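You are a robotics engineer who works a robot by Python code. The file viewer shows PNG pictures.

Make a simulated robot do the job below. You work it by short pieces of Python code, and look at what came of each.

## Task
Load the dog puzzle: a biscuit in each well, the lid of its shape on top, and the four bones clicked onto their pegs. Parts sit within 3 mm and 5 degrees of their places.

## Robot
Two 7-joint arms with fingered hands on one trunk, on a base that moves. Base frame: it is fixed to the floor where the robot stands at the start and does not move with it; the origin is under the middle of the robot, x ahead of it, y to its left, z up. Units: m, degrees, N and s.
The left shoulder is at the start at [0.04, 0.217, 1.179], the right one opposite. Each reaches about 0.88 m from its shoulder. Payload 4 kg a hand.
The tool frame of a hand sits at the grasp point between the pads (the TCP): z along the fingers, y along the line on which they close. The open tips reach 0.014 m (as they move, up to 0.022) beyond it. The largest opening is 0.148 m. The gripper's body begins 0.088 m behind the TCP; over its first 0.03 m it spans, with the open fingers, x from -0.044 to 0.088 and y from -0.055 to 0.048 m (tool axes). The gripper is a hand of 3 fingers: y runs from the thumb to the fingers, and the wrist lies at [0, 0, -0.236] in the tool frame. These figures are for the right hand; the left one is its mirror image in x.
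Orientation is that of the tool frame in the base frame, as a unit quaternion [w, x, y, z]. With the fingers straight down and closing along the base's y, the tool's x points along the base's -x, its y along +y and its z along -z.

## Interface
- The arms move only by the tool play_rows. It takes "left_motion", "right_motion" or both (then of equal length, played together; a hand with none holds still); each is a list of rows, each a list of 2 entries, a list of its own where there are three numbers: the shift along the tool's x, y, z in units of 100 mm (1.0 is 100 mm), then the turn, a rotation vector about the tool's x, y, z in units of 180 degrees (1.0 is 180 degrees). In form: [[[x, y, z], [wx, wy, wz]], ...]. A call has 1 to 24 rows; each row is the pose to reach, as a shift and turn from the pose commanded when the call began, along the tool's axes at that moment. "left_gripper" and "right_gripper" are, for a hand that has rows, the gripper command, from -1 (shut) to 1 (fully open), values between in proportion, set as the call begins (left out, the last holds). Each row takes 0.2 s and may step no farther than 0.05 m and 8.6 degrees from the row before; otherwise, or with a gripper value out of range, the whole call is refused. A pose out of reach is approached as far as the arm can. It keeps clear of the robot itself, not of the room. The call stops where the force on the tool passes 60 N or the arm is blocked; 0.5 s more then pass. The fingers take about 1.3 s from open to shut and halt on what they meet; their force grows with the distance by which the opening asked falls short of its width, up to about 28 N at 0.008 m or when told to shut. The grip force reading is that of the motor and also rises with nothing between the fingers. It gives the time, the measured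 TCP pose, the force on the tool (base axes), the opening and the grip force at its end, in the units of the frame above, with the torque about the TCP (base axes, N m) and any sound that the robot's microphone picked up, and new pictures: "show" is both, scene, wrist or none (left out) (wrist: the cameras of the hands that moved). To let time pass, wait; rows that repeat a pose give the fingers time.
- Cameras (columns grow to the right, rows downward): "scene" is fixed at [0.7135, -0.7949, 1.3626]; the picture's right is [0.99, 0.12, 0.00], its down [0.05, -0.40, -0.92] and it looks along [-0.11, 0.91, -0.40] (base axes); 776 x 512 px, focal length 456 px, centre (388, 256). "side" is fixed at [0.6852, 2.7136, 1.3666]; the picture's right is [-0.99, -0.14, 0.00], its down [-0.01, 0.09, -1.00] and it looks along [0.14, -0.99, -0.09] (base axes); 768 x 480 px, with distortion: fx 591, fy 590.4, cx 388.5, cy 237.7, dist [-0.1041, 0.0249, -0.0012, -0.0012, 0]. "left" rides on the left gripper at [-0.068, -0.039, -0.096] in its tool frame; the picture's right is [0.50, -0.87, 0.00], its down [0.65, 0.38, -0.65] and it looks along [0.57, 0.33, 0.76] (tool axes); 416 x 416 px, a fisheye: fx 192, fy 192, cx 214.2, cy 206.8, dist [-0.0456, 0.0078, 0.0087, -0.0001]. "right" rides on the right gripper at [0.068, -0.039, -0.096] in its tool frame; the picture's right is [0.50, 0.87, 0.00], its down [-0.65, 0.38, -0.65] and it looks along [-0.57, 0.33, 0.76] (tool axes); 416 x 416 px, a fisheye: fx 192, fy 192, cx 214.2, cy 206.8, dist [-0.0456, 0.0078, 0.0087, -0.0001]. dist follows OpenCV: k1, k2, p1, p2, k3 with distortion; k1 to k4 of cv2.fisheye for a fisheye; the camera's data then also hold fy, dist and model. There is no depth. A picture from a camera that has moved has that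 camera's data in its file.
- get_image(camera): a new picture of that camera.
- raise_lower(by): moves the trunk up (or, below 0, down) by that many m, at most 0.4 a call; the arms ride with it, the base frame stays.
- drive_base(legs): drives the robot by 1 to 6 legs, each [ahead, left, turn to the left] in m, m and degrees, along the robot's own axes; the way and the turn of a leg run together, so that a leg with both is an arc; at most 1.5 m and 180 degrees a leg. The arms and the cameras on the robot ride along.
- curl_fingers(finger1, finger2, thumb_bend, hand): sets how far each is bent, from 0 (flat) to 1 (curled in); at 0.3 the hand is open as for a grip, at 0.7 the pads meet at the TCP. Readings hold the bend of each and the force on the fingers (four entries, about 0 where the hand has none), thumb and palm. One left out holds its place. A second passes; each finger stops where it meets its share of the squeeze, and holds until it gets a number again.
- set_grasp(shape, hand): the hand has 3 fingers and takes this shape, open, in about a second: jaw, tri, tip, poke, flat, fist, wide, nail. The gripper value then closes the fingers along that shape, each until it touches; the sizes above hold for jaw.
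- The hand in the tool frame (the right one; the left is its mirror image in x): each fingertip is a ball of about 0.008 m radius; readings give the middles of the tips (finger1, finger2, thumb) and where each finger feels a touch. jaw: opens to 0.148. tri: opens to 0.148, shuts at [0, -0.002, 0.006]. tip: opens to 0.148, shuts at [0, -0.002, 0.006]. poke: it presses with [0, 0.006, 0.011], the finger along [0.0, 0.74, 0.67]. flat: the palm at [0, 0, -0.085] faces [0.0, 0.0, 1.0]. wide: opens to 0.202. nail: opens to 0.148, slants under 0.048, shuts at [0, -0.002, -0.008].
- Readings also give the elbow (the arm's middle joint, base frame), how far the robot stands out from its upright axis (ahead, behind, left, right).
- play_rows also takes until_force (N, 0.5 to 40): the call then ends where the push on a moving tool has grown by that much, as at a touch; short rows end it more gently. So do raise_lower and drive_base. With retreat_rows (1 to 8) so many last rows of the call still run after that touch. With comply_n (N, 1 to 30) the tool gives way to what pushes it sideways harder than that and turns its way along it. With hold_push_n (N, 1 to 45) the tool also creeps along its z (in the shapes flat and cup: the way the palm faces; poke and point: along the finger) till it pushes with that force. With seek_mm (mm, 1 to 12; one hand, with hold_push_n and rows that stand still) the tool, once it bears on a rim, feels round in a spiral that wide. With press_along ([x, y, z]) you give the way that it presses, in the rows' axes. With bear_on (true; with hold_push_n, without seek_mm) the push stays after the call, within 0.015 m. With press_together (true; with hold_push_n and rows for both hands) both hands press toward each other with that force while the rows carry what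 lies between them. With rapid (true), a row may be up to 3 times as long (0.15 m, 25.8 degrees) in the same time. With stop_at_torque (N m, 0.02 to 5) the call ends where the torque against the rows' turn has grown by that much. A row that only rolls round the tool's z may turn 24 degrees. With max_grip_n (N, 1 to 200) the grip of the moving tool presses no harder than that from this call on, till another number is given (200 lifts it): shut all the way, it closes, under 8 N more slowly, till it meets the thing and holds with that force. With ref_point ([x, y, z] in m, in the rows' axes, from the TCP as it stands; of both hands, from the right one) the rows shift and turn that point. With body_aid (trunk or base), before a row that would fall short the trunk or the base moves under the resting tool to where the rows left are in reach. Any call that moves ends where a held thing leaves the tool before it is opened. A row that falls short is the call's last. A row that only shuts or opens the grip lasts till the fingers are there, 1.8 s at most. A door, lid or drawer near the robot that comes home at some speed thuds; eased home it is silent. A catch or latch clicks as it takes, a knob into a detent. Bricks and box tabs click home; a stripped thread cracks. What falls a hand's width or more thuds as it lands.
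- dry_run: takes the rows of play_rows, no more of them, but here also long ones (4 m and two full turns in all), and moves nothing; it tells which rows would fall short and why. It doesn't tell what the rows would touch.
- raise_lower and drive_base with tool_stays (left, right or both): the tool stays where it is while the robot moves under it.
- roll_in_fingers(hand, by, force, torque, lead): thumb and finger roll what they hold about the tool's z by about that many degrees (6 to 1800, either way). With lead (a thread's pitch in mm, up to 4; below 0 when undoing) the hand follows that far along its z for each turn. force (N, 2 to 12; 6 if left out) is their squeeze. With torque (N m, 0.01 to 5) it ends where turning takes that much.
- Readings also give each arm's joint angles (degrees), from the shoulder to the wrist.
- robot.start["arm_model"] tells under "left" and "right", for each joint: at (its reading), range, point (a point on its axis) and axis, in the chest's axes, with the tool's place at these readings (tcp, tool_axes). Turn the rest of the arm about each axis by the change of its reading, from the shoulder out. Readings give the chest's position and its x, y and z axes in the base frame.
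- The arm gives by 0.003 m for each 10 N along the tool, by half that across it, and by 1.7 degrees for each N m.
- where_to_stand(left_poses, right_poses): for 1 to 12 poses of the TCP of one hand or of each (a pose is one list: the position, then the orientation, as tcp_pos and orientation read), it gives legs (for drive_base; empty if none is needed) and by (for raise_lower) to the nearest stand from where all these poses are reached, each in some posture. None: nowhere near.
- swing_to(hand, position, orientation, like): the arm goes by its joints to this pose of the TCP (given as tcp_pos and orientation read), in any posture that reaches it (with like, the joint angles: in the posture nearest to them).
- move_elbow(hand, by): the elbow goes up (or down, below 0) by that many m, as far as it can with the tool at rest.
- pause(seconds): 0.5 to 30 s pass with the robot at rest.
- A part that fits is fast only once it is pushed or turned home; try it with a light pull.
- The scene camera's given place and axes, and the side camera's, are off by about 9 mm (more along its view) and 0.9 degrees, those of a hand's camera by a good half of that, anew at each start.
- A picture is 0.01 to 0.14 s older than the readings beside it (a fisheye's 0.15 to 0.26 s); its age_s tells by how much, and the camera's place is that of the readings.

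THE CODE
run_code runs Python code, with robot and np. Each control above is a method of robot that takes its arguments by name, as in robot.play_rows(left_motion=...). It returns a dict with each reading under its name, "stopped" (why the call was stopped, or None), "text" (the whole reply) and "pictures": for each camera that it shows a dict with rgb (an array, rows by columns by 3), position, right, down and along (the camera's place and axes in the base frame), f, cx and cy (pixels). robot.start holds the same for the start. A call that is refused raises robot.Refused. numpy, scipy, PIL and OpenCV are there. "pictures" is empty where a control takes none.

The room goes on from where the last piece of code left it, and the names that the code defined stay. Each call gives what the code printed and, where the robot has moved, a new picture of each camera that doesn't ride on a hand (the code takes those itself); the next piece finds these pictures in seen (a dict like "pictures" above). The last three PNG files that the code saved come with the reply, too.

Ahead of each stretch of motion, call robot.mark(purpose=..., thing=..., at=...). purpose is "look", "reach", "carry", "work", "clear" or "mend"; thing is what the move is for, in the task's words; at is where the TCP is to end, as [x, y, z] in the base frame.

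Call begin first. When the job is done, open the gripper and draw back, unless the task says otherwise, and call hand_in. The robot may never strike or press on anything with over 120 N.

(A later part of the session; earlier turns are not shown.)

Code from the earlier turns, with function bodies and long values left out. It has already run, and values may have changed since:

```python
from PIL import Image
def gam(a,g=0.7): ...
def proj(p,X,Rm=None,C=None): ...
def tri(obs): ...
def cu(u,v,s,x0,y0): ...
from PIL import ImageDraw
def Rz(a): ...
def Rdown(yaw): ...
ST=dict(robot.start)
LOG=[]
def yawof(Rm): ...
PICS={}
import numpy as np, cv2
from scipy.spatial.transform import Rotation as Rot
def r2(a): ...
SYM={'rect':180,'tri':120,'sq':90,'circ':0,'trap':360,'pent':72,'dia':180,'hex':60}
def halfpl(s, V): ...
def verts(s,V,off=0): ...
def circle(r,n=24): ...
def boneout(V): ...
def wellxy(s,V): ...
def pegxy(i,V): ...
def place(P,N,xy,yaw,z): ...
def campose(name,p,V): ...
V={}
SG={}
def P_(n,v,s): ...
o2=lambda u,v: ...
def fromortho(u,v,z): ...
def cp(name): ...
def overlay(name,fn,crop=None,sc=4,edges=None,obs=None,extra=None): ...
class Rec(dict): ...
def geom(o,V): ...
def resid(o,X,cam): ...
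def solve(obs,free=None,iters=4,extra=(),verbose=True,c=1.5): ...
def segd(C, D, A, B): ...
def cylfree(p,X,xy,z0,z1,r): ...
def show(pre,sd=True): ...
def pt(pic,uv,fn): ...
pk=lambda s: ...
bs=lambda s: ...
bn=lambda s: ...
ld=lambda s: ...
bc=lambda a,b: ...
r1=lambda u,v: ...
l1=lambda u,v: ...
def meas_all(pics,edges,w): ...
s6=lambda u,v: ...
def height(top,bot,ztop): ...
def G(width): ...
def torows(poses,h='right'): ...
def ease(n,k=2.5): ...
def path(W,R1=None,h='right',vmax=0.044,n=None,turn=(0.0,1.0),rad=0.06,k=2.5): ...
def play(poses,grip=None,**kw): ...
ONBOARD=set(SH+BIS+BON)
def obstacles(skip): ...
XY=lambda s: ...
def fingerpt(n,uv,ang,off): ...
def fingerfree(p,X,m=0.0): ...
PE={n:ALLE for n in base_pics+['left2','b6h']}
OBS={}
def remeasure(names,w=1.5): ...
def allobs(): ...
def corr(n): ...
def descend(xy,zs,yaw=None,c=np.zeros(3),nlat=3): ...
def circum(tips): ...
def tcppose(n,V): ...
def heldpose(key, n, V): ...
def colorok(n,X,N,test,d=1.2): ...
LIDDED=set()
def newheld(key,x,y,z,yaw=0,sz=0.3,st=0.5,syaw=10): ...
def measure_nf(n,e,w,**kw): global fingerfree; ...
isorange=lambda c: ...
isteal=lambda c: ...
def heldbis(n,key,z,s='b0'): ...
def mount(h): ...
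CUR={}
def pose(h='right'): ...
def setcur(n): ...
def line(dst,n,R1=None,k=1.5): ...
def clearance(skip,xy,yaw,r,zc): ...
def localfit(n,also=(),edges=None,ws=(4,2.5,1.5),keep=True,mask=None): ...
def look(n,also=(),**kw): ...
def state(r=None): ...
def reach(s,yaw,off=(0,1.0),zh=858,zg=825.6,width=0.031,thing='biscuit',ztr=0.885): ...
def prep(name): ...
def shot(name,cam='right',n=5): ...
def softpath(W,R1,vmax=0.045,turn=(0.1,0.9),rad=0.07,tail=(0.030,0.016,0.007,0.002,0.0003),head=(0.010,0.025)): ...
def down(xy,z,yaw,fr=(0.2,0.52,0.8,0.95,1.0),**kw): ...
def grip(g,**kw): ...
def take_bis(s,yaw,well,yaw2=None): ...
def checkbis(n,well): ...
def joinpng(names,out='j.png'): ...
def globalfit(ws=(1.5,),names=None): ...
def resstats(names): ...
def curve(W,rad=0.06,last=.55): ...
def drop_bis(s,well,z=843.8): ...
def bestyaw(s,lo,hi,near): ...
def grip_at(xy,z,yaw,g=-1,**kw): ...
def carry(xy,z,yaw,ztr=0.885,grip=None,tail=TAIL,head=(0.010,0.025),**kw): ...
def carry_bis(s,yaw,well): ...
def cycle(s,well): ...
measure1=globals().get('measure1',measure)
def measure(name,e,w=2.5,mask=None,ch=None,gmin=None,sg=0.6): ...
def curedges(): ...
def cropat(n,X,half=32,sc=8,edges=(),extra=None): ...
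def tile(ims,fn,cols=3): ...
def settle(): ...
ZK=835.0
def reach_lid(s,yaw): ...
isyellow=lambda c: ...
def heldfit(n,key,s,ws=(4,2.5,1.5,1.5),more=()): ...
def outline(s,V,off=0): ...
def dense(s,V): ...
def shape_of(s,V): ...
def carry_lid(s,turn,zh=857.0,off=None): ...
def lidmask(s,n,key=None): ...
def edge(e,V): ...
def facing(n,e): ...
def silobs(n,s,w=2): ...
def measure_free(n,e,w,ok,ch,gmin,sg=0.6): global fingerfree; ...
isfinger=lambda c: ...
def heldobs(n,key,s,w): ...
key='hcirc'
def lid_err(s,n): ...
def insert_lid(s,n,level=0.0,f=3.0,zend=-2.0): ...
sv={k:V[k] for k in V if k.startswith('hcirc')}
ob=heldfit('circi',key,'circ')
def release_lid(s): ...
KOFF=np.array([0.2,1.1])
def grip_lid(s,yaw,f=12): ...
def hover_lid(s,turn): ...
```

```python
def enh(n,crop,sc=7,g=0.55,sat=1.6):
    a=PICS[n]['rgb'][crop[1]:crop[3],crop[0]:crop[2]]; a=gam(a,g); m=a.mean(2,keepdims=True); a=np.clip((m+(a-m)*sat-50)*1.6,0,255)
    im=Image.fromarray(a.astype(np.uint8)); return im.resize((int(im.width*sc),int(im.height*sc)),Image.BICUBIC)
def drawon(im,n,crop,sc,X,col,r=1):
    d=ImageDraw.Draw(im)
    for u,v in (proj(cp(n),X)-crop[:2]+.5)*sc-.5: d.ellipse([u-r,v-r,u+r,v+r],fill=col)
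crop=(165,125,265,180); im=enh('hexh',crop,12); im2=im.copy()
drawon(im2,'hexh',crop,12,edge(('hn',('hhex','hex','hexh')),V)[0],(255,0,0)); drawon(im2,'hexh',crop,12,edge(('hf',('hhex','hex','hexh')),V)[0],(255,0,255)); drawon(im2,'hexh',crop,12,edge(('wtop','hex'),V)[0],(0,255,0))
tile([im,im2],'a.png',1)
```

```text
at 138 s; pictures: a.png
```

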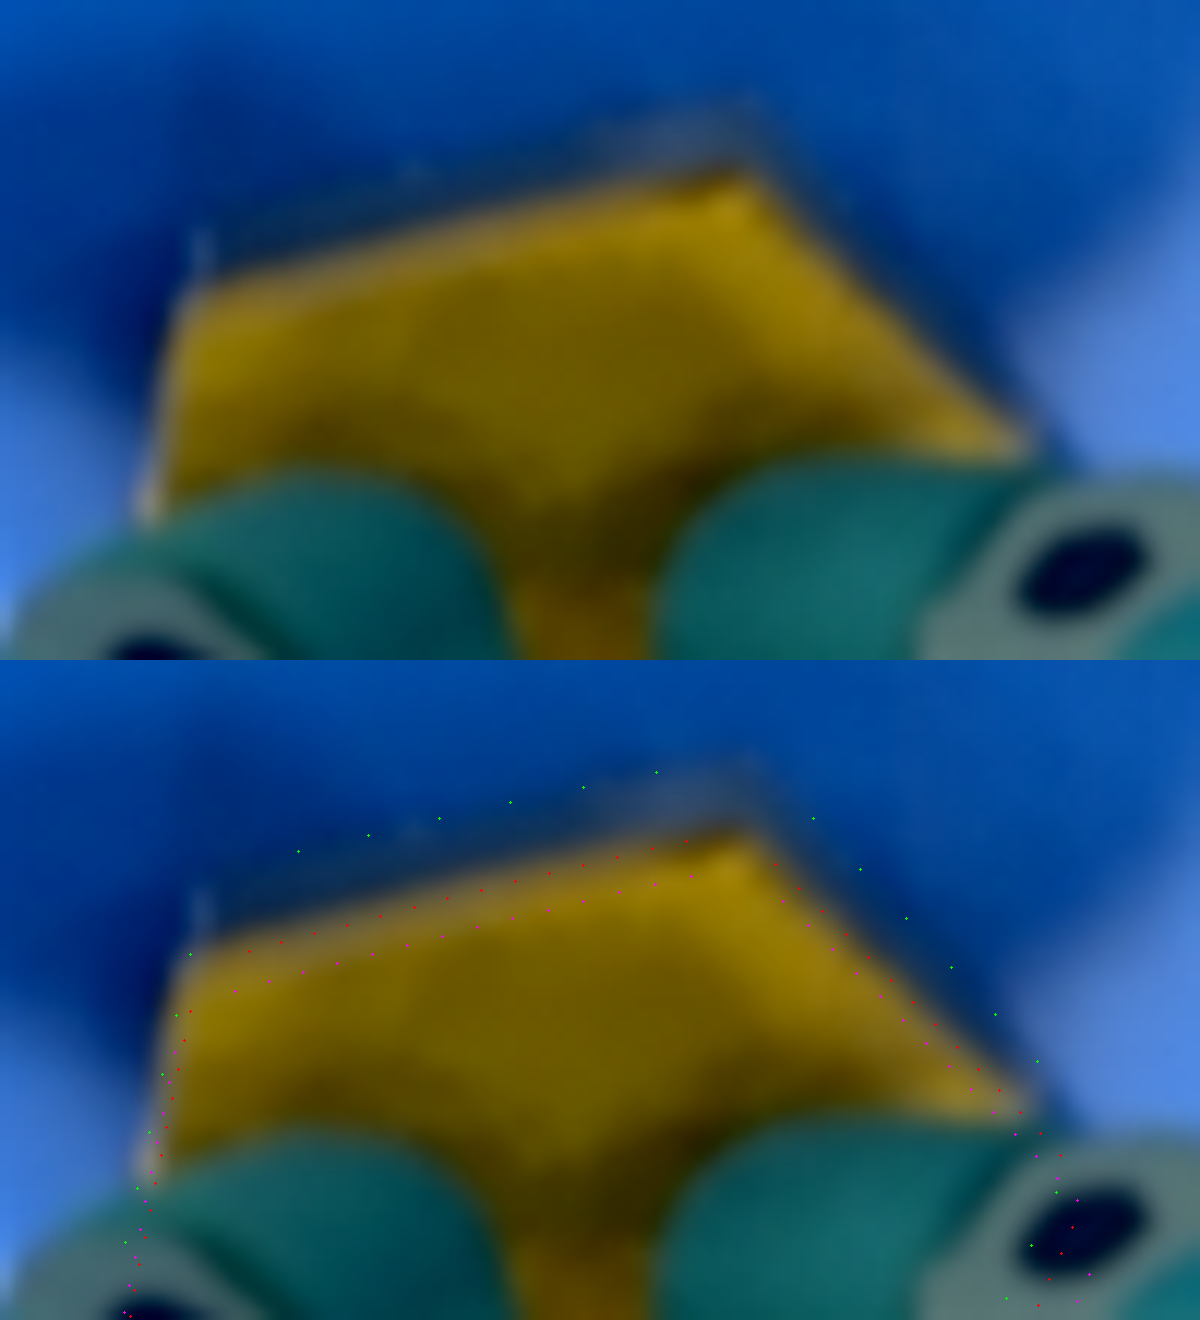

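```python
for CHY in([.25,.22,-1],[1,0,-1],[.8,.1,-.5],[.6,.1,-.8]):
    ob=heldfit('hexh','hhex','hex',ws=(2,1.5)); print(CHY,[(o['e'][0],len(o['r']),round(float(o['r'].mean()),2),round(float(o['r'].std()),2)) for o in ob]); lid_err('hex','hexh')
```

```text
held x 2.03(0.18) y 1.55(0.18) z -18.12(0.29) yaw -105.71(0.79) rx 0.02(0.60) ry -1.18(0.68) n 56 rms 0.40
[0.25, 0.22, -1] [('hn', 23, 0.15, 0.63), ('hf', 10, 0.06, 0.11), ('hk', 12, -0.64, 0.62), ('hk', 11, -0.24, 0.23)]
lid-well [-1.75  1.1 ] yaw 1.39 tilt [ 0.47 -1.54] top 11.93 over puzzle
held x 1.76(0.18) y 0.94(0.18) z -17.64(0.29) yaw -106.36(0.82) rx 0.38(0.68) ry -0.99(0.66) n 57 rms 0.50
[1, 0, -1] [('hn', 23, -0.14, 0.37), ('hf', 10, -0.19, 0.18), ('hk', 12, -0.38, 0.99), ('hk', 12, -0.26, 0.13)]
lid-well [-1.1   1.06] yaw 0.74 tilt [ 0.73 -1.23] top 12.42 over puzzle
held x 1.74(0.19) y 0.72(0.16) z -17.62(0.31) yaw -106.17(0.80) rx 0.50(0.80) ry -1.14(0.63) n 58 rms 0.57
[0.8, 0.1, -0.5] [('hn', 23, 0.05, 0.51), ('hf', 11, -0.32, 0.31), ('hk', 12, -0.13, 1.14), ('hk', 12, -0.41, 0.31)]
lid-well [-0.91  1.14] yaw 0.93 tilt [ 0.9  -1.32] top 12.43 over puzzle
held x 1.79(0.18) y 0.91(0.16) z -17.76(0.30) yaw -106.81(0.74) rx 0.28(0.73) ry -0.91(0.62) n 57 rms 0.38
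[0.6, 0.1, -0.8] [('hn', 23, -0.0, 0.31), ('hf', 10, -0.16, 0.28), ('hk', 12, -0.28, 1.05), ('hk', 12, -0.38, 0.22)]
lid-well [-1.08  1.09] yaw 0.29 tilt [ 0.61 -1.2 ] top 12.30 over puzzle
at 138 s; pictures: none, as the robot has not moved
```

```python
def seat(s,level=0.0):
    r=insert_lid(s,s+'h',level); n=s+'i'; shot(n,n=4); prep(n); localfit(n,mask=lidmask(s,n))
    top=heldpose('h'+s,n,V)[0][2]*1000-V['pz.z']; print('lid top over puzzle %.2f'%top)
    overlay(n,'a.png',(150,115,280,245),4.5,edges=[]); return top<1.0
ok=seat('hex'); print(ok)
if ok:
    release_lid('hex'); print(reach_lid('dia',113)); joinpng(['a.png','b.png','c.png'])
```

```text
lid-well [-1.08  1.09] yaw 0.29 tilt [ 0.61 -1.2 ] top 12.30 over puzzle
t 140.1 [663.9 349.4 844.3] yaw 112.4 F [-0.2, -0.1, 1.6] w 0.0122 ff [7.9, 6.8, 7.8] tips [[11.3, 6.7, 6.0], [-13.8, 6.3, 4.9], [0.2, -12.8, 4.6]] q7 35.8 
    right_touch [[0.0056, 0.0042, 0.0057], [-0.0077, 0.0036, 0.0051], [0.0004, -0.0084, 0.0049]]
hexi fit [663.4 348.1 845.8] yaw 112.29 sd [np.float64(0.16), np.float64(0.11), np.float64(0.19)] pic [664.3 348.4 845.6] n 125 rms 0.14
lid top over puzzle 0.01
True
t 141.3 [661.8 349.5 842.8] yaw 112.4 F [-0.6, -0.1, 0.4] w 0.0291 ff [0.0, 0.0, 0.0] tips [[19.8, 10.6, 6.3], [-19.5, 11.6, 6.9], [0.1, -22.0, 6.2]] q7 35.9 
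    right_mean force [-0.03, -0.09, 1.61]
hexr fit [663.3 348.6 843. ] yaw 112.34 sd [np.float64(0.16), np.float64(0.1), np.float64(0.18)] pic [663.5 348.9 843.9] n 119 rms 0.14
inhex.x -0.16(0.24)  inhex.y 0.00(0.21)  inhex.yaw -0.37(0.95)  inhex.z -0.11(0.26)
t 145.4 [802.1 -66.4 837.7] yaw 113.4 F [0.3, 0.3, -0.2] w 0.029 ff [0.0, 0.0, 0.0] tips [[19.8, 10.6, 6.3], [-19.5, 11.6, 6.9], [0.1, -22.0, 6.2]] q7 7.1 
diad fit [802.6 -64.8 838.1] yaw 113.34 sd [np.float64(0.09), np.float64(0.07), np.float64(0.11)] pic [802.  -65.1 837.6] n 211 rms 0.23
dia.x 801.08(0.05)  dia.y -65.68(0.08)  dia.yaw 91.56(0.20)
off in hand [-0.19  1.78]
True
at 146 s; pictures: scene, side, j.png
```

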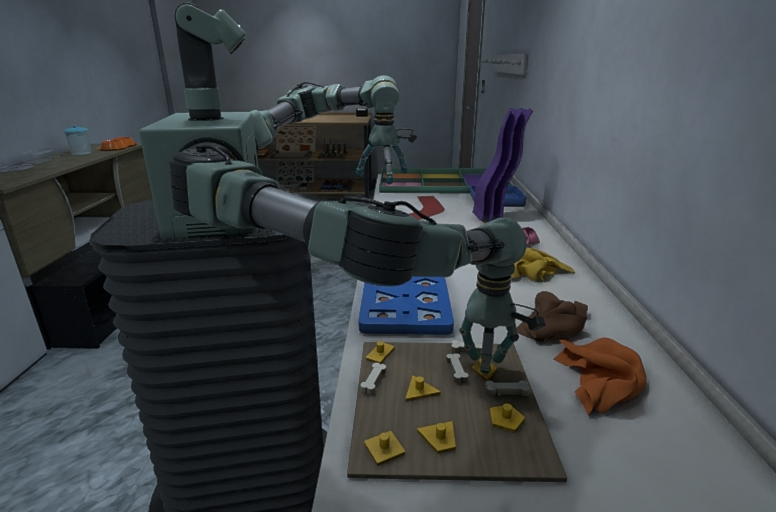

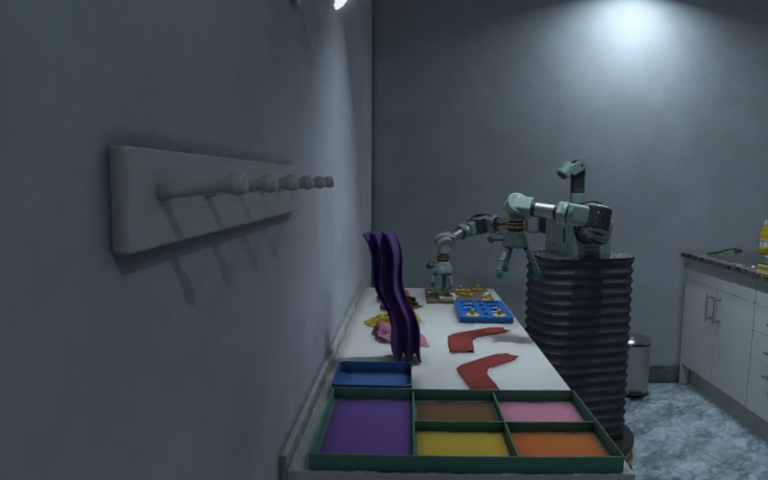

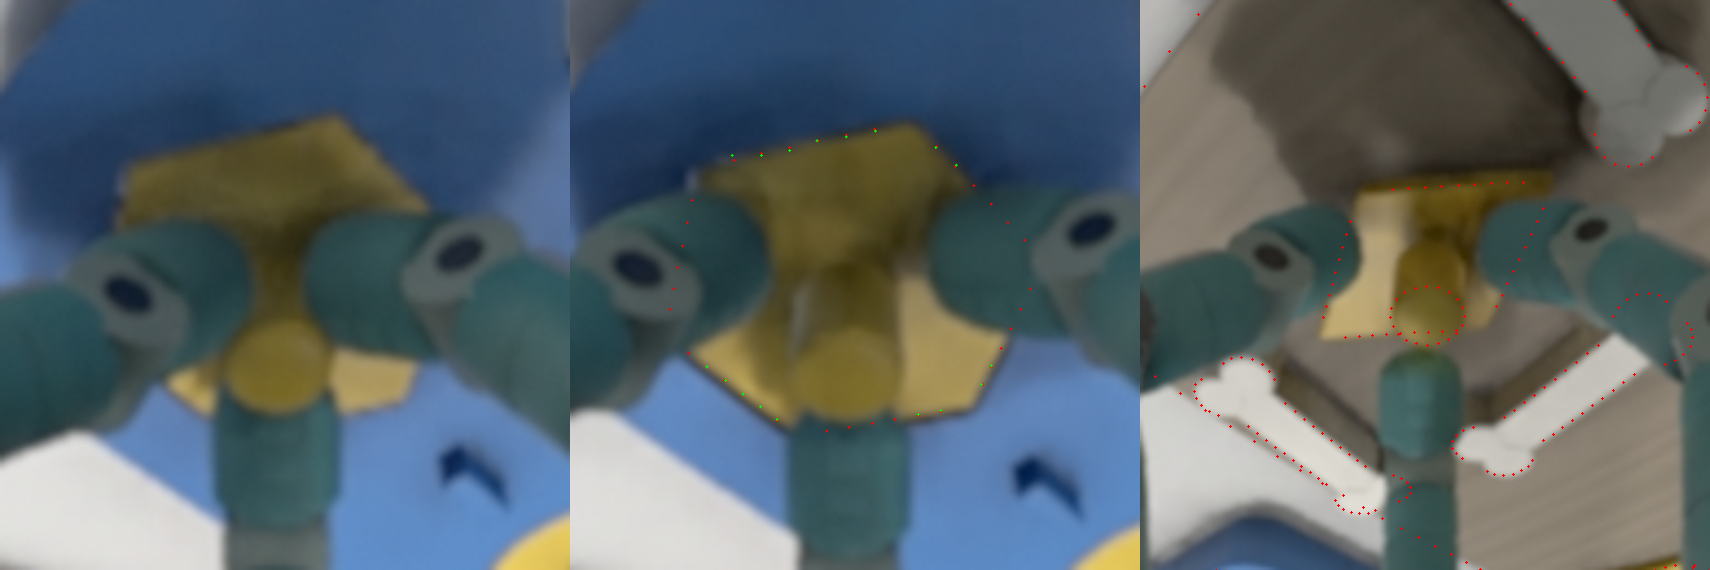

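```python
grip_lid('dia',113); hover_lid('dia',V['pz.yaw']-V['dia.yaw'])
```

```text
t 147.3 [802.6 -67.1 834.8] yaw 112.8 F [0.3, -0.8, 0.7] w 0.0128 ff [10.2, 10.1, 10.4] tips [[10.9, 6.1, 5.2], [-13.2, 7.3, 5.3], [0.4, -12.0, 4.9]] q7 7.3 
    right_mean force [-0.05, -0.05, 0.07]
    right_touch [[0.0059, 0.0042, 0.0047], [-0.0083, 0.0041, 0.0053], [-0.0012, -0.0071, 0.0048]]
diag fit [802.9 -65.3 834.9] yaw 112.81 sd [np.float64(0.1), np.float64(0.07), np.float64(0.12)] pic [802.6 -66.1 834.6] n 172 rms 0.21
expected z -16.56 yaw -21.25
t 149.2 [769.2  15.7 894.2] yaw 91.2 F [0.4, -0.1, 1.0] w 0.0005 ff [0.0, 0.0, 0.0] tips [[6.8, 4.0, 5.7], [-9.5, 4.8, 5.9], [0.5, -9.0, 6.5]] q7 38.5 STOP stopped in row 8 (right hand): the held thing left the tool; the commanded pose is now the measured one
at 149 s; pictures: scene, side
```

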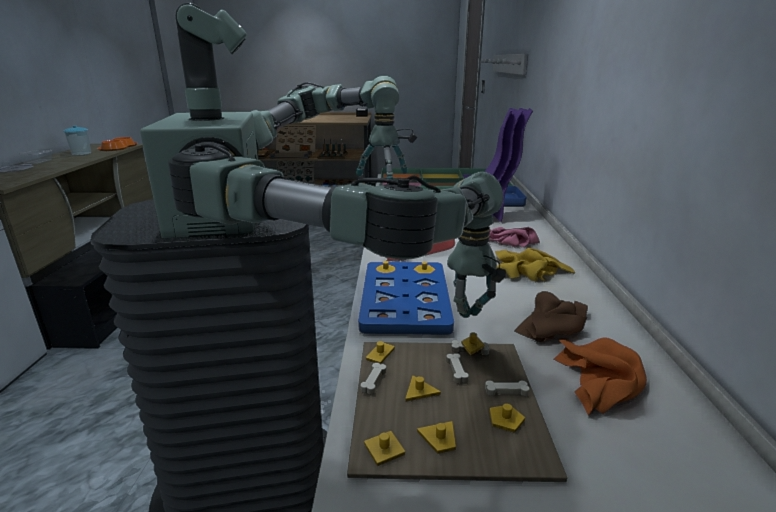

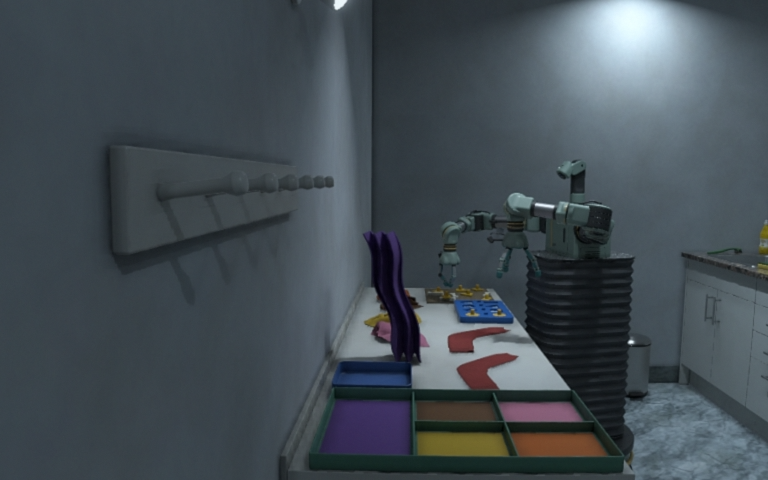

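```python
print([k for k in LOG[-1] if k not in robot.start])
shot('m1'); prep('m1'); shot('scene5','scene',4); prep('scene5'); shot('side5','side',3)
i1=overlay('m1',None,(60,0,360,300),2.6,edges=[]); i2=overlay('scene5',None,(435,315,513,393),10,edges=[('bone','n0'),('bone','n1')]); tile([i1,i2],'a.png',2)
tile([enh('diag',(150,115,280,245),4.5,sat=1.0),enh('hexg',(150,115,280,245),4.5,sat=1.0),enh('circg',(150,115,280,245),4.5,sat=1.0)],'b.png')
for l in LOG:
    if l.get('right_touch') and all(l['right_touch']): print(l['time_s'],l['right_gripper_force'],l['right_bend'],[l['right_finger forces'][i] for i in(0,1,4,5)],end=' | ')
```

```text
["right joints allow a turn about the tool's z of", 'stopped in row 8 (right hand)']
10.7 4.7 [0.63, 0.65, 0.67] [0.8, 2.5, 1.1, 0.1] | 14.2 5.6 [0.65, 0.67, 0.65] [4.7, 3.6, 3.7, 0.1] | 15.2 5.1 [0.65, 0.67, 0.65] [4.7, 3.3, 3.5, 0.0] | 23.0 8.3 [0.65, 0.66, 0.64] [6.8, 6.9, 6.7, 0.0] | 27.1 7.7 [0.65, 0.66, 0.64] [6.1, 6.9, 7.1, 0.0] | 28.1 8.3 [0.65, 0.66, 0.64] [6.0, 6.4, 7.5, 0.0] | 36.2 5.4 [0.65, 0.66, 0.65] [5.6, 5.2, 5.5, 0.0] | 40.1 6.2 [0.65, 0.66, 0.65] [5.8, 5.0, 5.6, 0.1] | 41.2 6.1 [0.65, 0.66, 0.65] [5.7, 4.3, 5.5, 0.1] | 48.8 7.9 [0.65, 0.66, 0.65] [6.9, 6.9, 6.7, 0.0] | 52.8 8.7 [0.65, 0.66, 0.65] [7.3, 7.7, 7.0, 0.1] | 53.8 8.1 [0.65, 0.66, 0.65] [7.3, 7.5, 7.0, 0.1] | 62.2 8.0 [0.65, 0.66, 0.65] [6.5, 6.5, 6.1, 0.0] | 67.3 7.8 [0.65, 0.66, 0.65] [6.7, 6.4, 7.2, 0.0] | 68.2 7.9 [0.65, 0.66, 0.65] [7.4, 7.0, 7.2, 0.1] | 75.3 7.6 [0.65, 0.66, 0.65] [6.3, 6.6, 6.9, 0.0] | 79.5 6.6 [0.65, 0.65, 0.65] [5.8, 5.5, 6.0, 0.1] | 83.4 7.1 [0.65, 0.66, 0.65] [6.1, 5.9, 5.6, 0.1] | 84.3 7.0 [0.65, 0.65, 0.65] [6.1, 5.4, 5.2, 0.1] | 92.4 6.9 [0.65, 0.66, 0.65] [8.2, 5.5, 7.1, 0.1] | 96.2 7.2 [0.65, 0.66, 0.65] [5.9, 5.0, 6.2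, 0.1] | 97.7 7.1 [0.65, 0.66, 0.65] [5.8, 5.1, 6.1, 0.0] | 105.5 7.1 [0.65, 0.66, 0.65] [9.6, 5.7, 7.7, 0.0] | 110.6 7.4 [0.65, 0.66, 0.66] [6.7, 5.3, 7.1, 0.0] | 111.4 7.2 [0.65, 0.66, 0.66] [6.7, 5.4, 7.1, 0.0] | 119.5 8.4 [0.67, 0.67, 0.68] [8.6, 7.3, 8.7, 0.1] | 124.6 8.5 [0.67, 0.67, 0.68] [8.7, 7.6, 8.4, 0.1] | 125.1 8.5 [0.67, 0.67, 0.68] [8.7, 7.5, 8.3, 0.0] | 127.8 10.4 [0.67, 0.67, 0.68] [10.7, 9.7, 10.8, 0.0] | 134.3 8.0 [0.67, 0.67, 0.67] [7.0, 6.3, 6.4, 0.1] | 137.6 8.4 [0.67, 0.67, 0.67] [7.5, 6.7, 7.4, 0.1] | 138.1 8.5 [0.67, 0.67, 0.67] [7.6, 6.6, 7.4, 0.0] | 140.1 8.6 [0.68, 0.67, 0.67] [7.9, 6.8, 7.8, 0.0] | 147.3 12.1 [0.68, 0.67, 0.67] [10.2, 10.1, 10.4, 0.0] |
at 149 s; pictures: a.png, b.png
```

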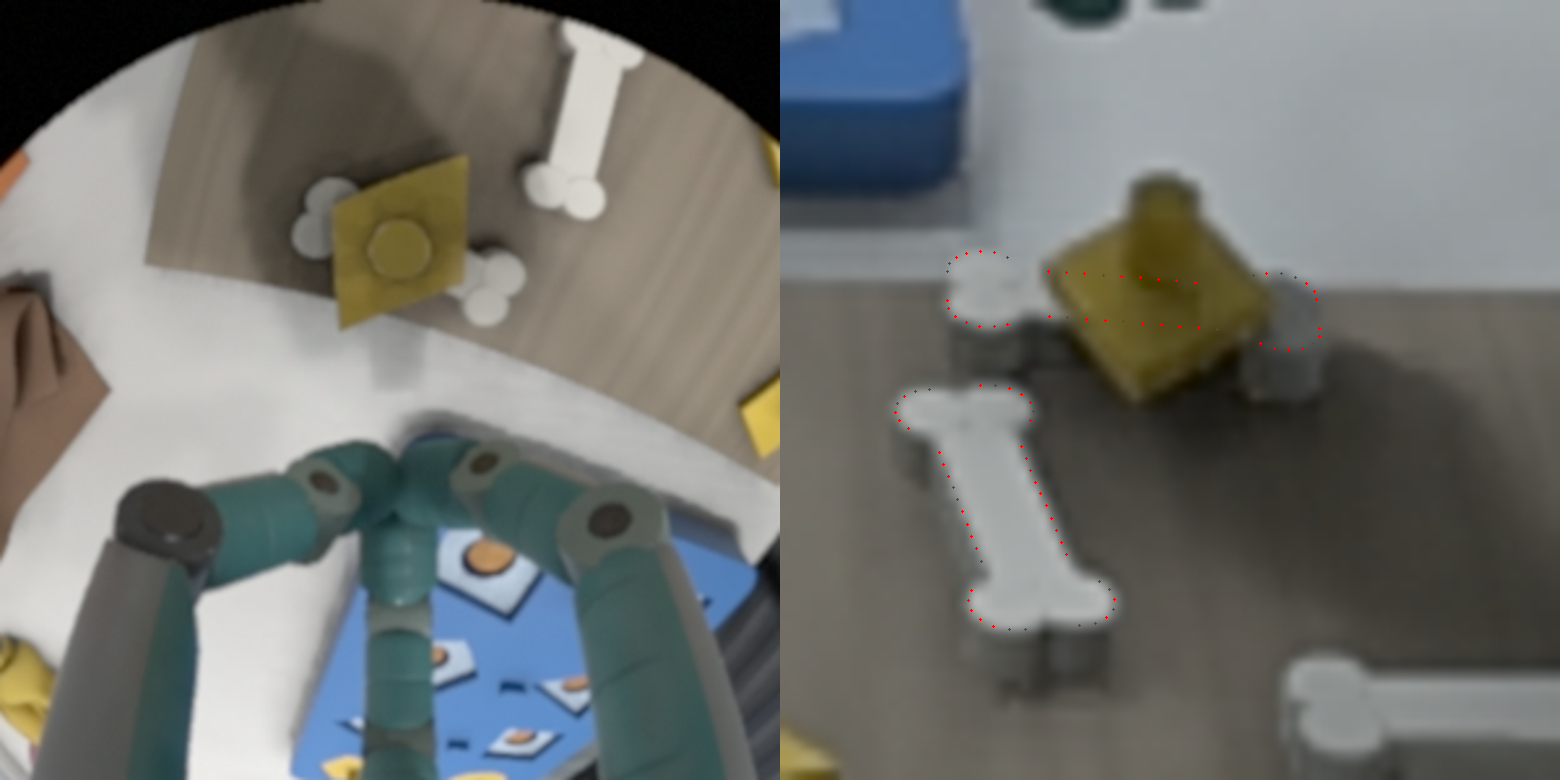

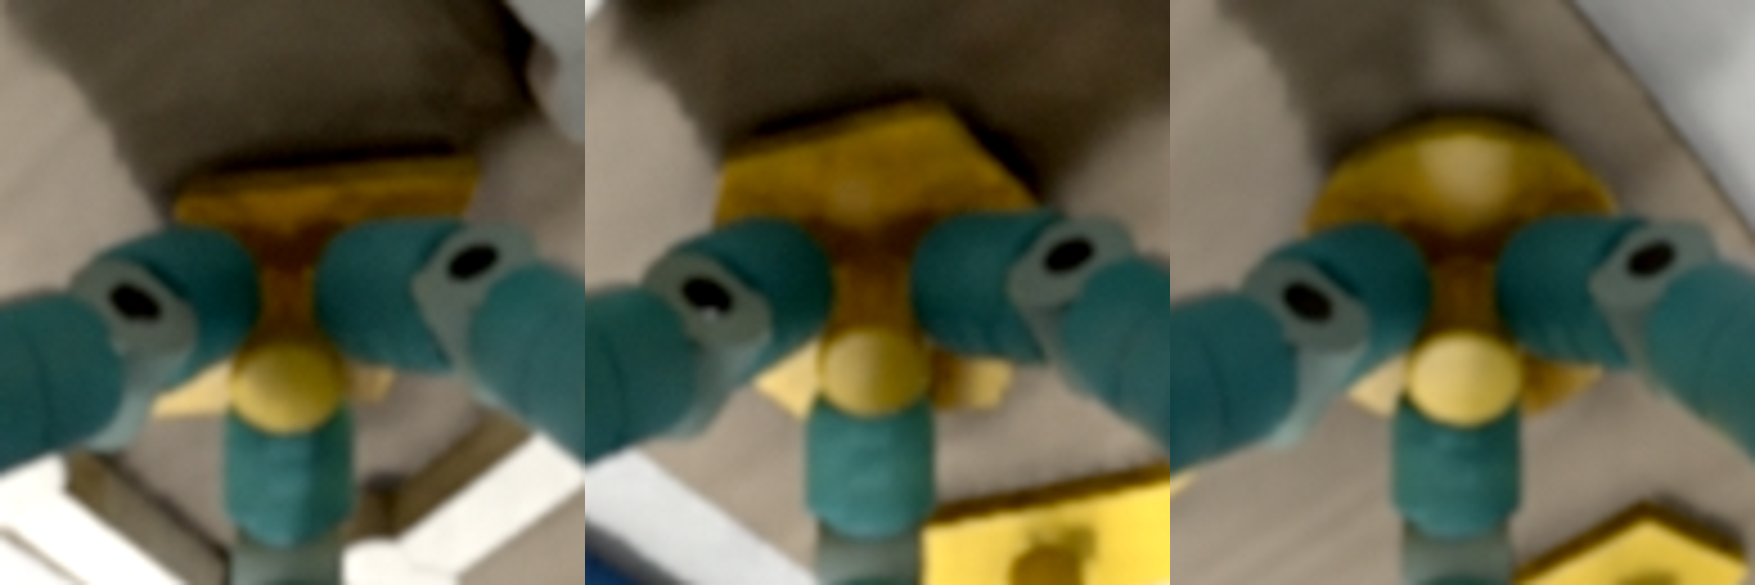

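```python
edge3=globals().get('edge3',edge)
def freepose(key,V): return np.array([V[key+'.x'],V[key+'.y'],V[key+'.z']])/1000, Rot.from_euler('zyx',[V[key+'.yaw'],V[key+'.ry'],V[key+'.rx']],degrees=True).as_matrix()
def edge(e,V):
    k,s=e
    if k in('free','freek'):
        key,s=s; o,M=freepose(key,V); P,N=(outline(s,V) if k=='free' else circle(V['knob.r'],24)); z=0 if k=='free' else V['knob.h']
        return o+np.c_[P,np.full(len(P),z)]@M.T/1000, np.c_[N,np.zeros(len(P))]@M.T
    return edge3(e,V)
for a in 'xyz': SG['pic.m1.t'+a]=(0,40); SG['pic.m1.r'+a]=(0,10)
m1=lambda u,v:cu(u,v,2.6,60,0)
bp=lambda s,a,b:(lambda V:[*(XY(s)+r2(V[s+'.yaw'])@[a*V['bone.cx'],b*V['bone.cy']]),V['bd.z']+V['bone.h']])
def ptf(pic,uv,X): return dict(pic=pic,uv=np.array([uv]),fn=lambda V:np.array([X])/1000.,sg=1.0,c=50)
O2=[ptf('m1',m1(148,262),bc(1,1)(V)),ptf('m1',m1(503,274),bp('n0',-1,-1)(V)),ptf('m1',m1(487,301),bp('n0',-1,1)(V)),ptf('m1',m1(316,234),bp('n0',1,1)(V)),ptf('m1',m1(331,202),bp('n0',1,-1)(V)),
    ptf('m1',m1(567,191),[*(XY('n1')+r2(V['n1.yaw'])@[-V['bone.cx'],0]),V['bd.z']+V['bone.h']]),ptf('m1',m1(488,553),[*wellxy('trap',V),V['pz.z']-8])]
solve(O2,free=lambda k:k.startswith('pic.m1'),iters=6)
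localfit('m1',edges=[e for e in curedges() if e!=('bone','n0')]); CUR.clear()
s5=lambda u,v:cu(u-780,v,10,435,315)
pa,pb=cp('m1'),cp('scene5')
for a,b in[((468,155),(1140,392)),((332,204),(1270,297)),((465,285),(1045,268)),((399,249),(1166,192))]: print(tri([(pa,m1(*a)),(pb,s5(*b))]))
```

```text
{'m1': (14, 0.42)}
m1 fit [758.3  45.3 894.1] yaw 84.27 sd [np.float64(0.28), np.float64(0.3), np.float64(0.39)] pic [769.9  14.4 895.4] n 104 rms 0.25
(array([ 0.7747, -0.04  ,  0.8287]), [[-0.8, -0.5], [-0.4, -0.1]])
(array([ 0.8034, -0.0082,  0.8318]), [[1.0, 0.4], [0.4, 0.0]])
(array([0.7566, 0.0001, 0.8297]), [[-0.9, -0.6], [-0.4, -0.2]])
(array([ 0.7804, -0.0044,  0.8526]), [[0.1, 0.1], [0.0, 0.0]])
at 149 s; pictures: none, as the robot has not moved
```

```python
for a,v,s_ in[('x',780.2,3),('y',-4.3,3),('z',830.6,1.5),('yaw',81,5),('rx',0,2),('ry',0,2)]: P_('fd.'+a,v,s_)
for w in(3,2,1.5):
    ob=[]
    for n in('m1','scene5'):
        z=V['fd.z']; msk=lambda p,X:cylfree(p,X,XY('fd'),z,z+20,11)
        ob.append(measure1(n,('free',('fd','dia')),w,msk,[.6,.3,-.9],2.0))
    solve([o for o in ob if o],free=lambda k:k.startswith('fd.'),iters=2,verbose=False)
show(['fd'])
tile([cropat('m1',[780,-4,831],45,6,[('free',('fd','dia')),('freek',('fd','dia')),('bone','n0')]),cropat('scene5',[780,-4,831],27,10,[('free',('fd','dia')),('freek',('fd','dia')),('bone','n0')])],'a.png',2)
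```

```text
fd.x 780.68(0.15)  fd.y -4.85(0.23)  fd.z 829.31(0.43)  fd.yaw 79.54(0.60)  fd.rx 3.94(1.28)  fd.ry 0.36(1.31)
at 149 s; pictures: a.png
```

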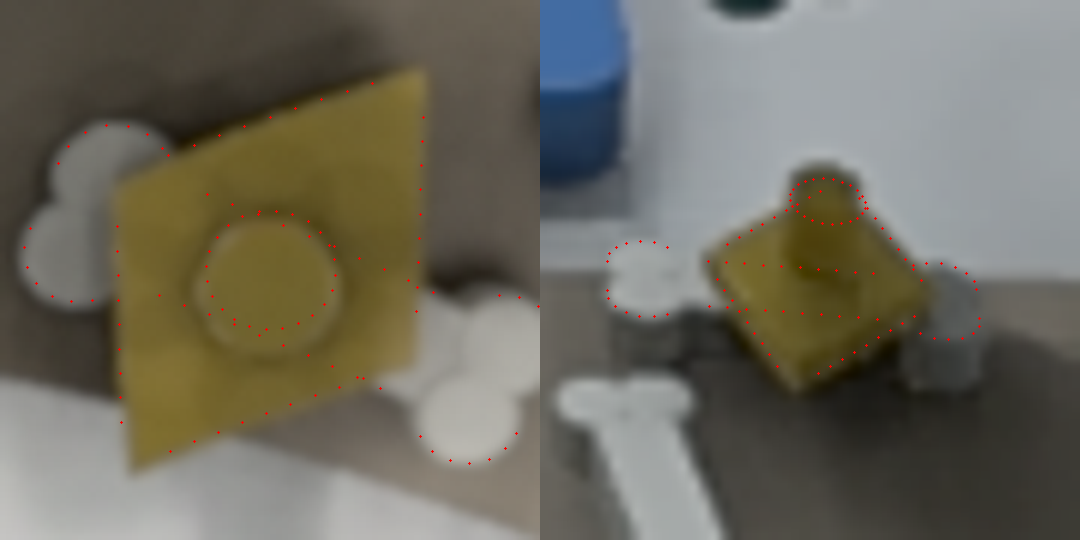

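```python
for a,v,s_ in[('x',780.4,2),('y',-4.5,2),('z',831.5,1.0),('yaw',80,3),('rx',0,.3),('ry',0,.3)]: P_('fd.'+a,v,s_)
KOFF=np.array([0.8,0.9]); xy=XY('fd')-r2(91)@KOFF
robot.mark(purpose='mend',thing='lid',at=[*map(float,xy/1000),0.8485])
p0,R0=pose(); rows=[]
for a,z in[(.35,892),(.8,885),(1,874),(1,862),(1,853),(1,849.8),(1,849.5)]: rows.append((np.r_[p0[:2]+(xy/1000-p0[:2])*a,z/1000],Rdown(91)))
r=play(rows,G(0.029)); settle()
shot('diad2'); prep('diad2'); localfit('diad2',mask=lambda p,X:cylfree(p,X,XY('fd'),825,852,42))
for w in(3,2,1.5):
    z=V['fd.z']; p,X,N,face,mm=facing('diad2',('free',('fd','dia'))); p,Xk,Nk,facek,mm=facing('diad2',('freek',('fd','dia')))
    ob=[measure1('diad2',('free',('fd','dia')),w,lambda p,X:cylfree(p,X,XY('fd'),z,z+20,10),[.7,.3,0],2.5),measure_free('diad2',('freek',('fd','dia')),w,facek<-.2,[.7,.3,0],2)]
    ob=[o for o in ob if o]; solve(ob,free=lambda k:k.startswith('fd.'),iters=2,verbose=False)
show(['fd']); print('off',r2(-91)@(XY('fd')-pose()[0][:2]*1000))
overlay('diad2','a.png',(130,95,300,265),4.5,edges=[('free',('fd','dia')),('freek',('fd','dia')),('bone','n0')],obs=ob)
```

```text
t 150.9 [782.1  -6.9 849.9] yaw 91.2 F [0.2, -0.3, 0.5] w 0.0286 ff [0.1, 0.0, 0.0] tips [[19.0, 11.3, 5.3], [-18.9, 10.5, 6.9], [0.2, -22.1, 6.2]] q7 36.2 
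diad2 fit [783.3  -6.6 849.9] yaw 91.14 sd [np.float64(0.13), np.float64(0.16), np.float64(0.18)] pic [782.8  -6.9 850.5] n 153 rms 0.26
fd.x 779.48(0.26)  fd.y -3.66(0.54)  fd.z 831.99(0.78)  fd.yaw 82.77(0.86)  fd.rx -0.07(0.30)  fd.ry -0.01(0.29)
off [3.0155 3.7342]
at 151 s; pictures: scene, side, a.png
```

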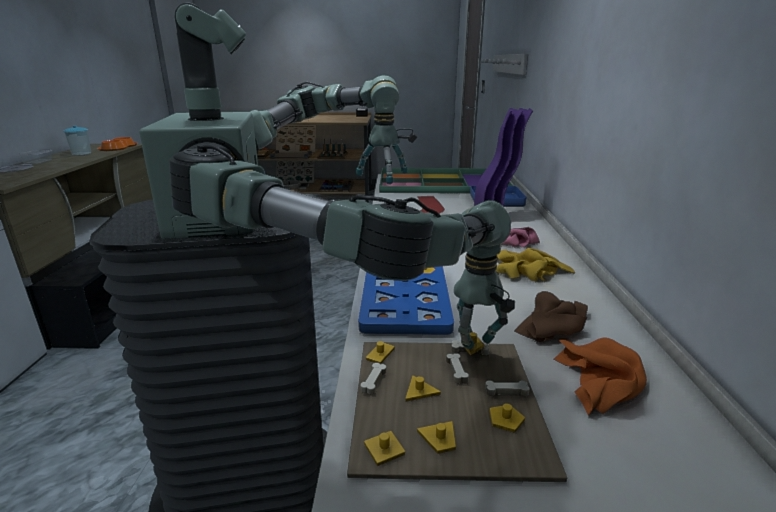

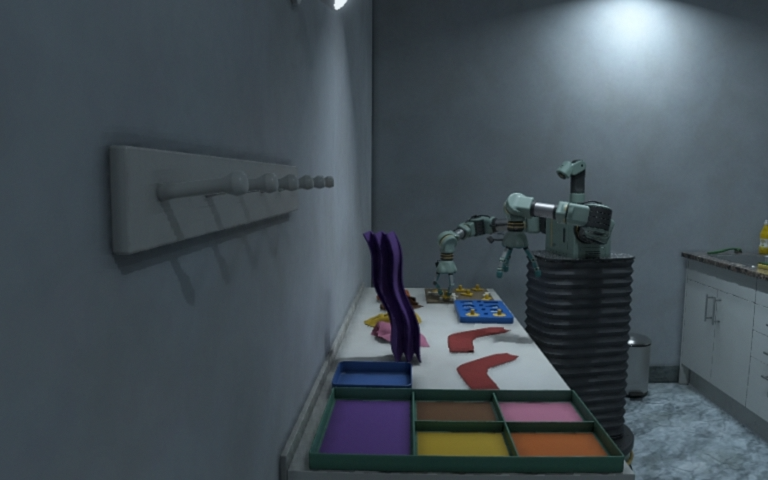

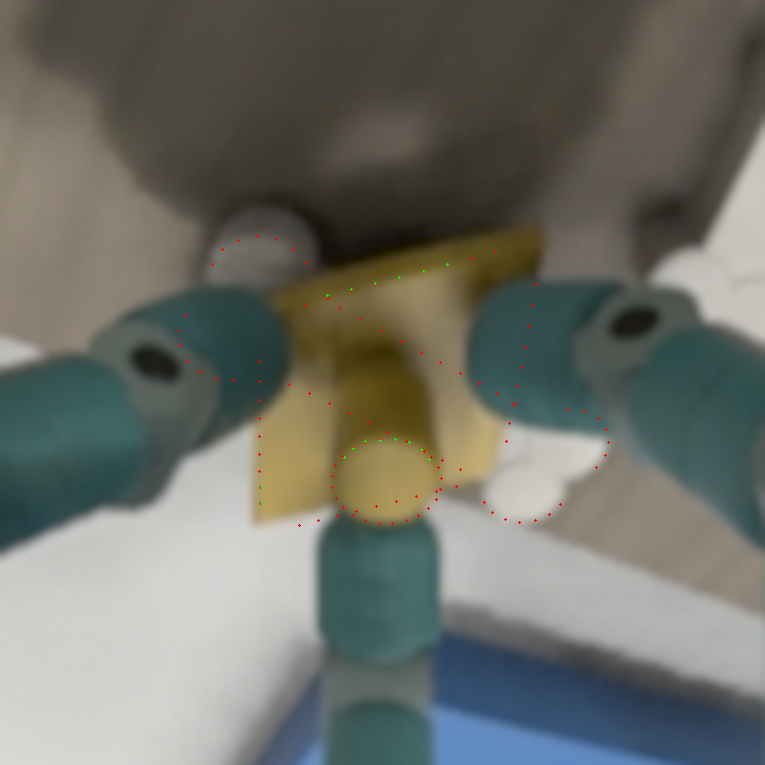

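```python
xy=XY('fd')-r2(91)@(KOFF+[0.3,0.2])
grip_at(xy,848.3,91,max_grip_n=6.5,more=3)
n='diag2'; shot(n,n=5); prep(n); localfit(n,mask=lambda p,X:cylfree(p,X,XY('fd'),825,852,42))
T,Rt=pose(); key='hdia'; newheld(key,*KOFF,831.7-T[2]*1000,81.5-yawof(Rt),sz=1.0,st=3,syaw=3)
ob=heldfit(n,key,'dia',ws=(4,3,2,1.5)); print([(o['e'][0],len(o['r']),round(float(o['r'].mean()),2)) for o in ob])
overlay(n,'a.png',(140,105,290,255),4.5,edges=[(k,(key,'dia',n)) for k in('hn','hf','hk')],obs=ob)
```

```text
t 152.7 [780.7  -5.7 847.6] yaw 91.2 F [0.5, 0.3, -0.7] w 0.0119 ff [4.5, 4.6, 4.5] tips [[12.6, 7.9, 5.5], [-13.1, 8.1, 6.1], [0.1, -14.0, 5.7]] q7 36.8 
    right_mean force [-0.1, -0.31, 0.36]
    right_touch [[0.0062, 0.0048, 0.0055], [-0.0071, 0.0048, 0.0065], [-0.0005, -0.0071, 0.006]]
diag2 fit [780.9  -5.3 849.1] yaw 91.19 sd [np.float64(0.13), np.float64(0.16), np.float64(0.18)] pic [779.8  -5.8 848.5] n 159 rms 0.24
held x 1.37(0.38) y 0.56(0.25) z -16.68(0.55) yaw -9.80(0.56) rx -1.76(0.99) ry 0.35(0.61) n 40 rms 0.37
[('hn', 5, -0.2), ('hf', 12, -0.2), ('hk', 12, 0.22), ('hk', 11, -0.26)]
at 153 s; pictures: scene, side, a.png
```

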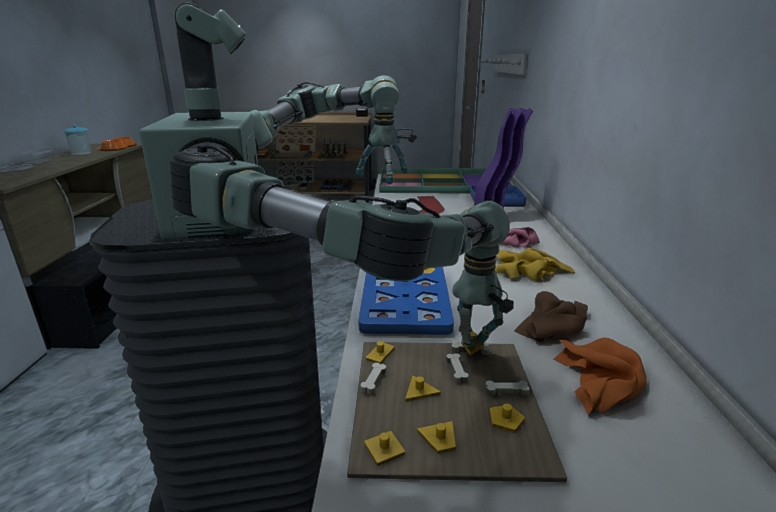

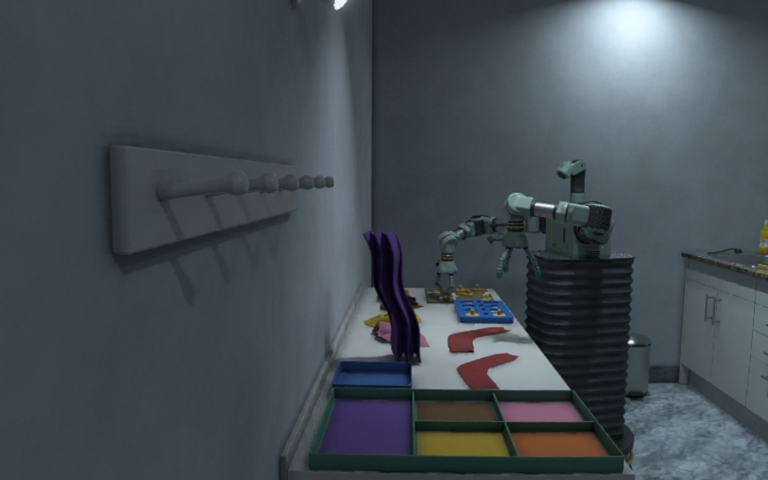

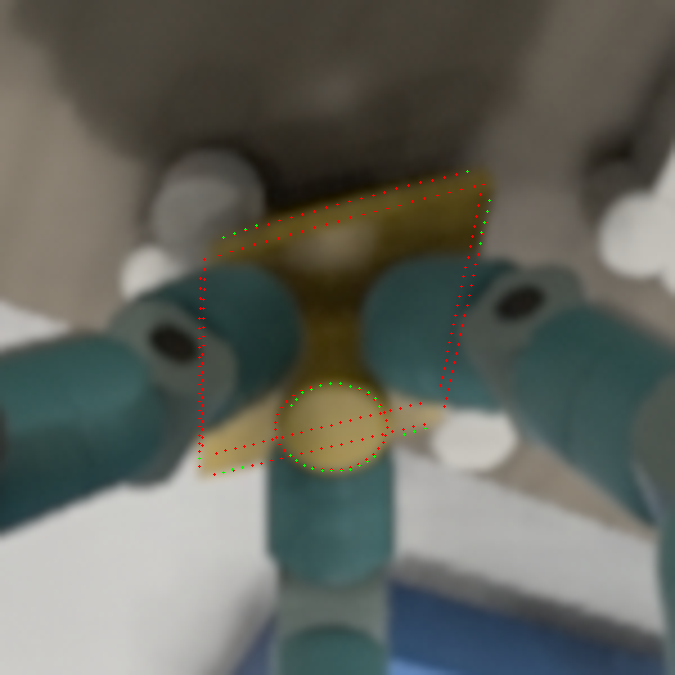

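```python
def carry_lid(s,turn,zh=856.5,off=None,ztr=0.884):
    key='h'+s; yaw=yawof(pose()[1])+turn; off=np.array([V[key+'.x'],V[key+'.y']]) if off is None else off
    xy=wellxy(s,V)-r2(yaw)@off
    robot.mark(purpose='carry',thing='lid',at=[*map(float,xy/1000),0.845])
    r=carry(xy,zh,yaw,ztr=ztr,head=(0.006,0.016,0.03),tail=(0.036,0.025,0.015,0.007,0.002))
    if r['stopped']: return False
    settle(); n=s+'h'; shot(n,n=8); prep(n); return True
SG['hdia.z']=(V['hdia.z'],0.6)
print(hover_lid('dia',V['pz.yaw']-V['hdia.yaw']-yawof(pose()[1])))
```

```text
t 156.9 [666.8 268.9 857.2] yaw 15.6 F [0.2, 0.5, -0.3] w 0.013 ff [5.0, 5.3, 5.7] tips [[12.6, 7.9, 5.5], [-13.0, 6.5, 4.4], [0.3, -12.9, 4.7]] q7 130.3 
    right_touch [[0.0061, 0.0052, 0.0057], [-0.0067, 0.0047, 0.0049], [0.0002, -0.0072, 0.005]]
diah fit [668.  267.2 856.5] yaw 15.68 sd [np.float64(0.11), np.float64(0.09), np.float64(0.1)] pic [668.3 266.8 858. ] n 187 rms 0.19
held x 1.22(0.24) y 1.10(0.34) z -16.14(0.43) yaw -12.07(0.86) rx -0.59(1.02) ry -1.59(0.82) n 57 rms 0.27
[('hn', 22, -0.06), ('hf', 11, -0.06), ('hk', 12, -0.03), ('hk', 12, -1.19)]
diah fit [668.  267.2 856.5] yaw 15.68 sd [np.float64(0.11), np.float64(0.09), np.float64(0.1)] pic [668.3 266.8 858. ] n 187 rms 0.19
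lid-well [-1.31  0.29] yaw -2.11 tilt [-1.62 -0.04] top 12.32 over puzzle
True
at 157 s; pictures: scene, side, a.png
```

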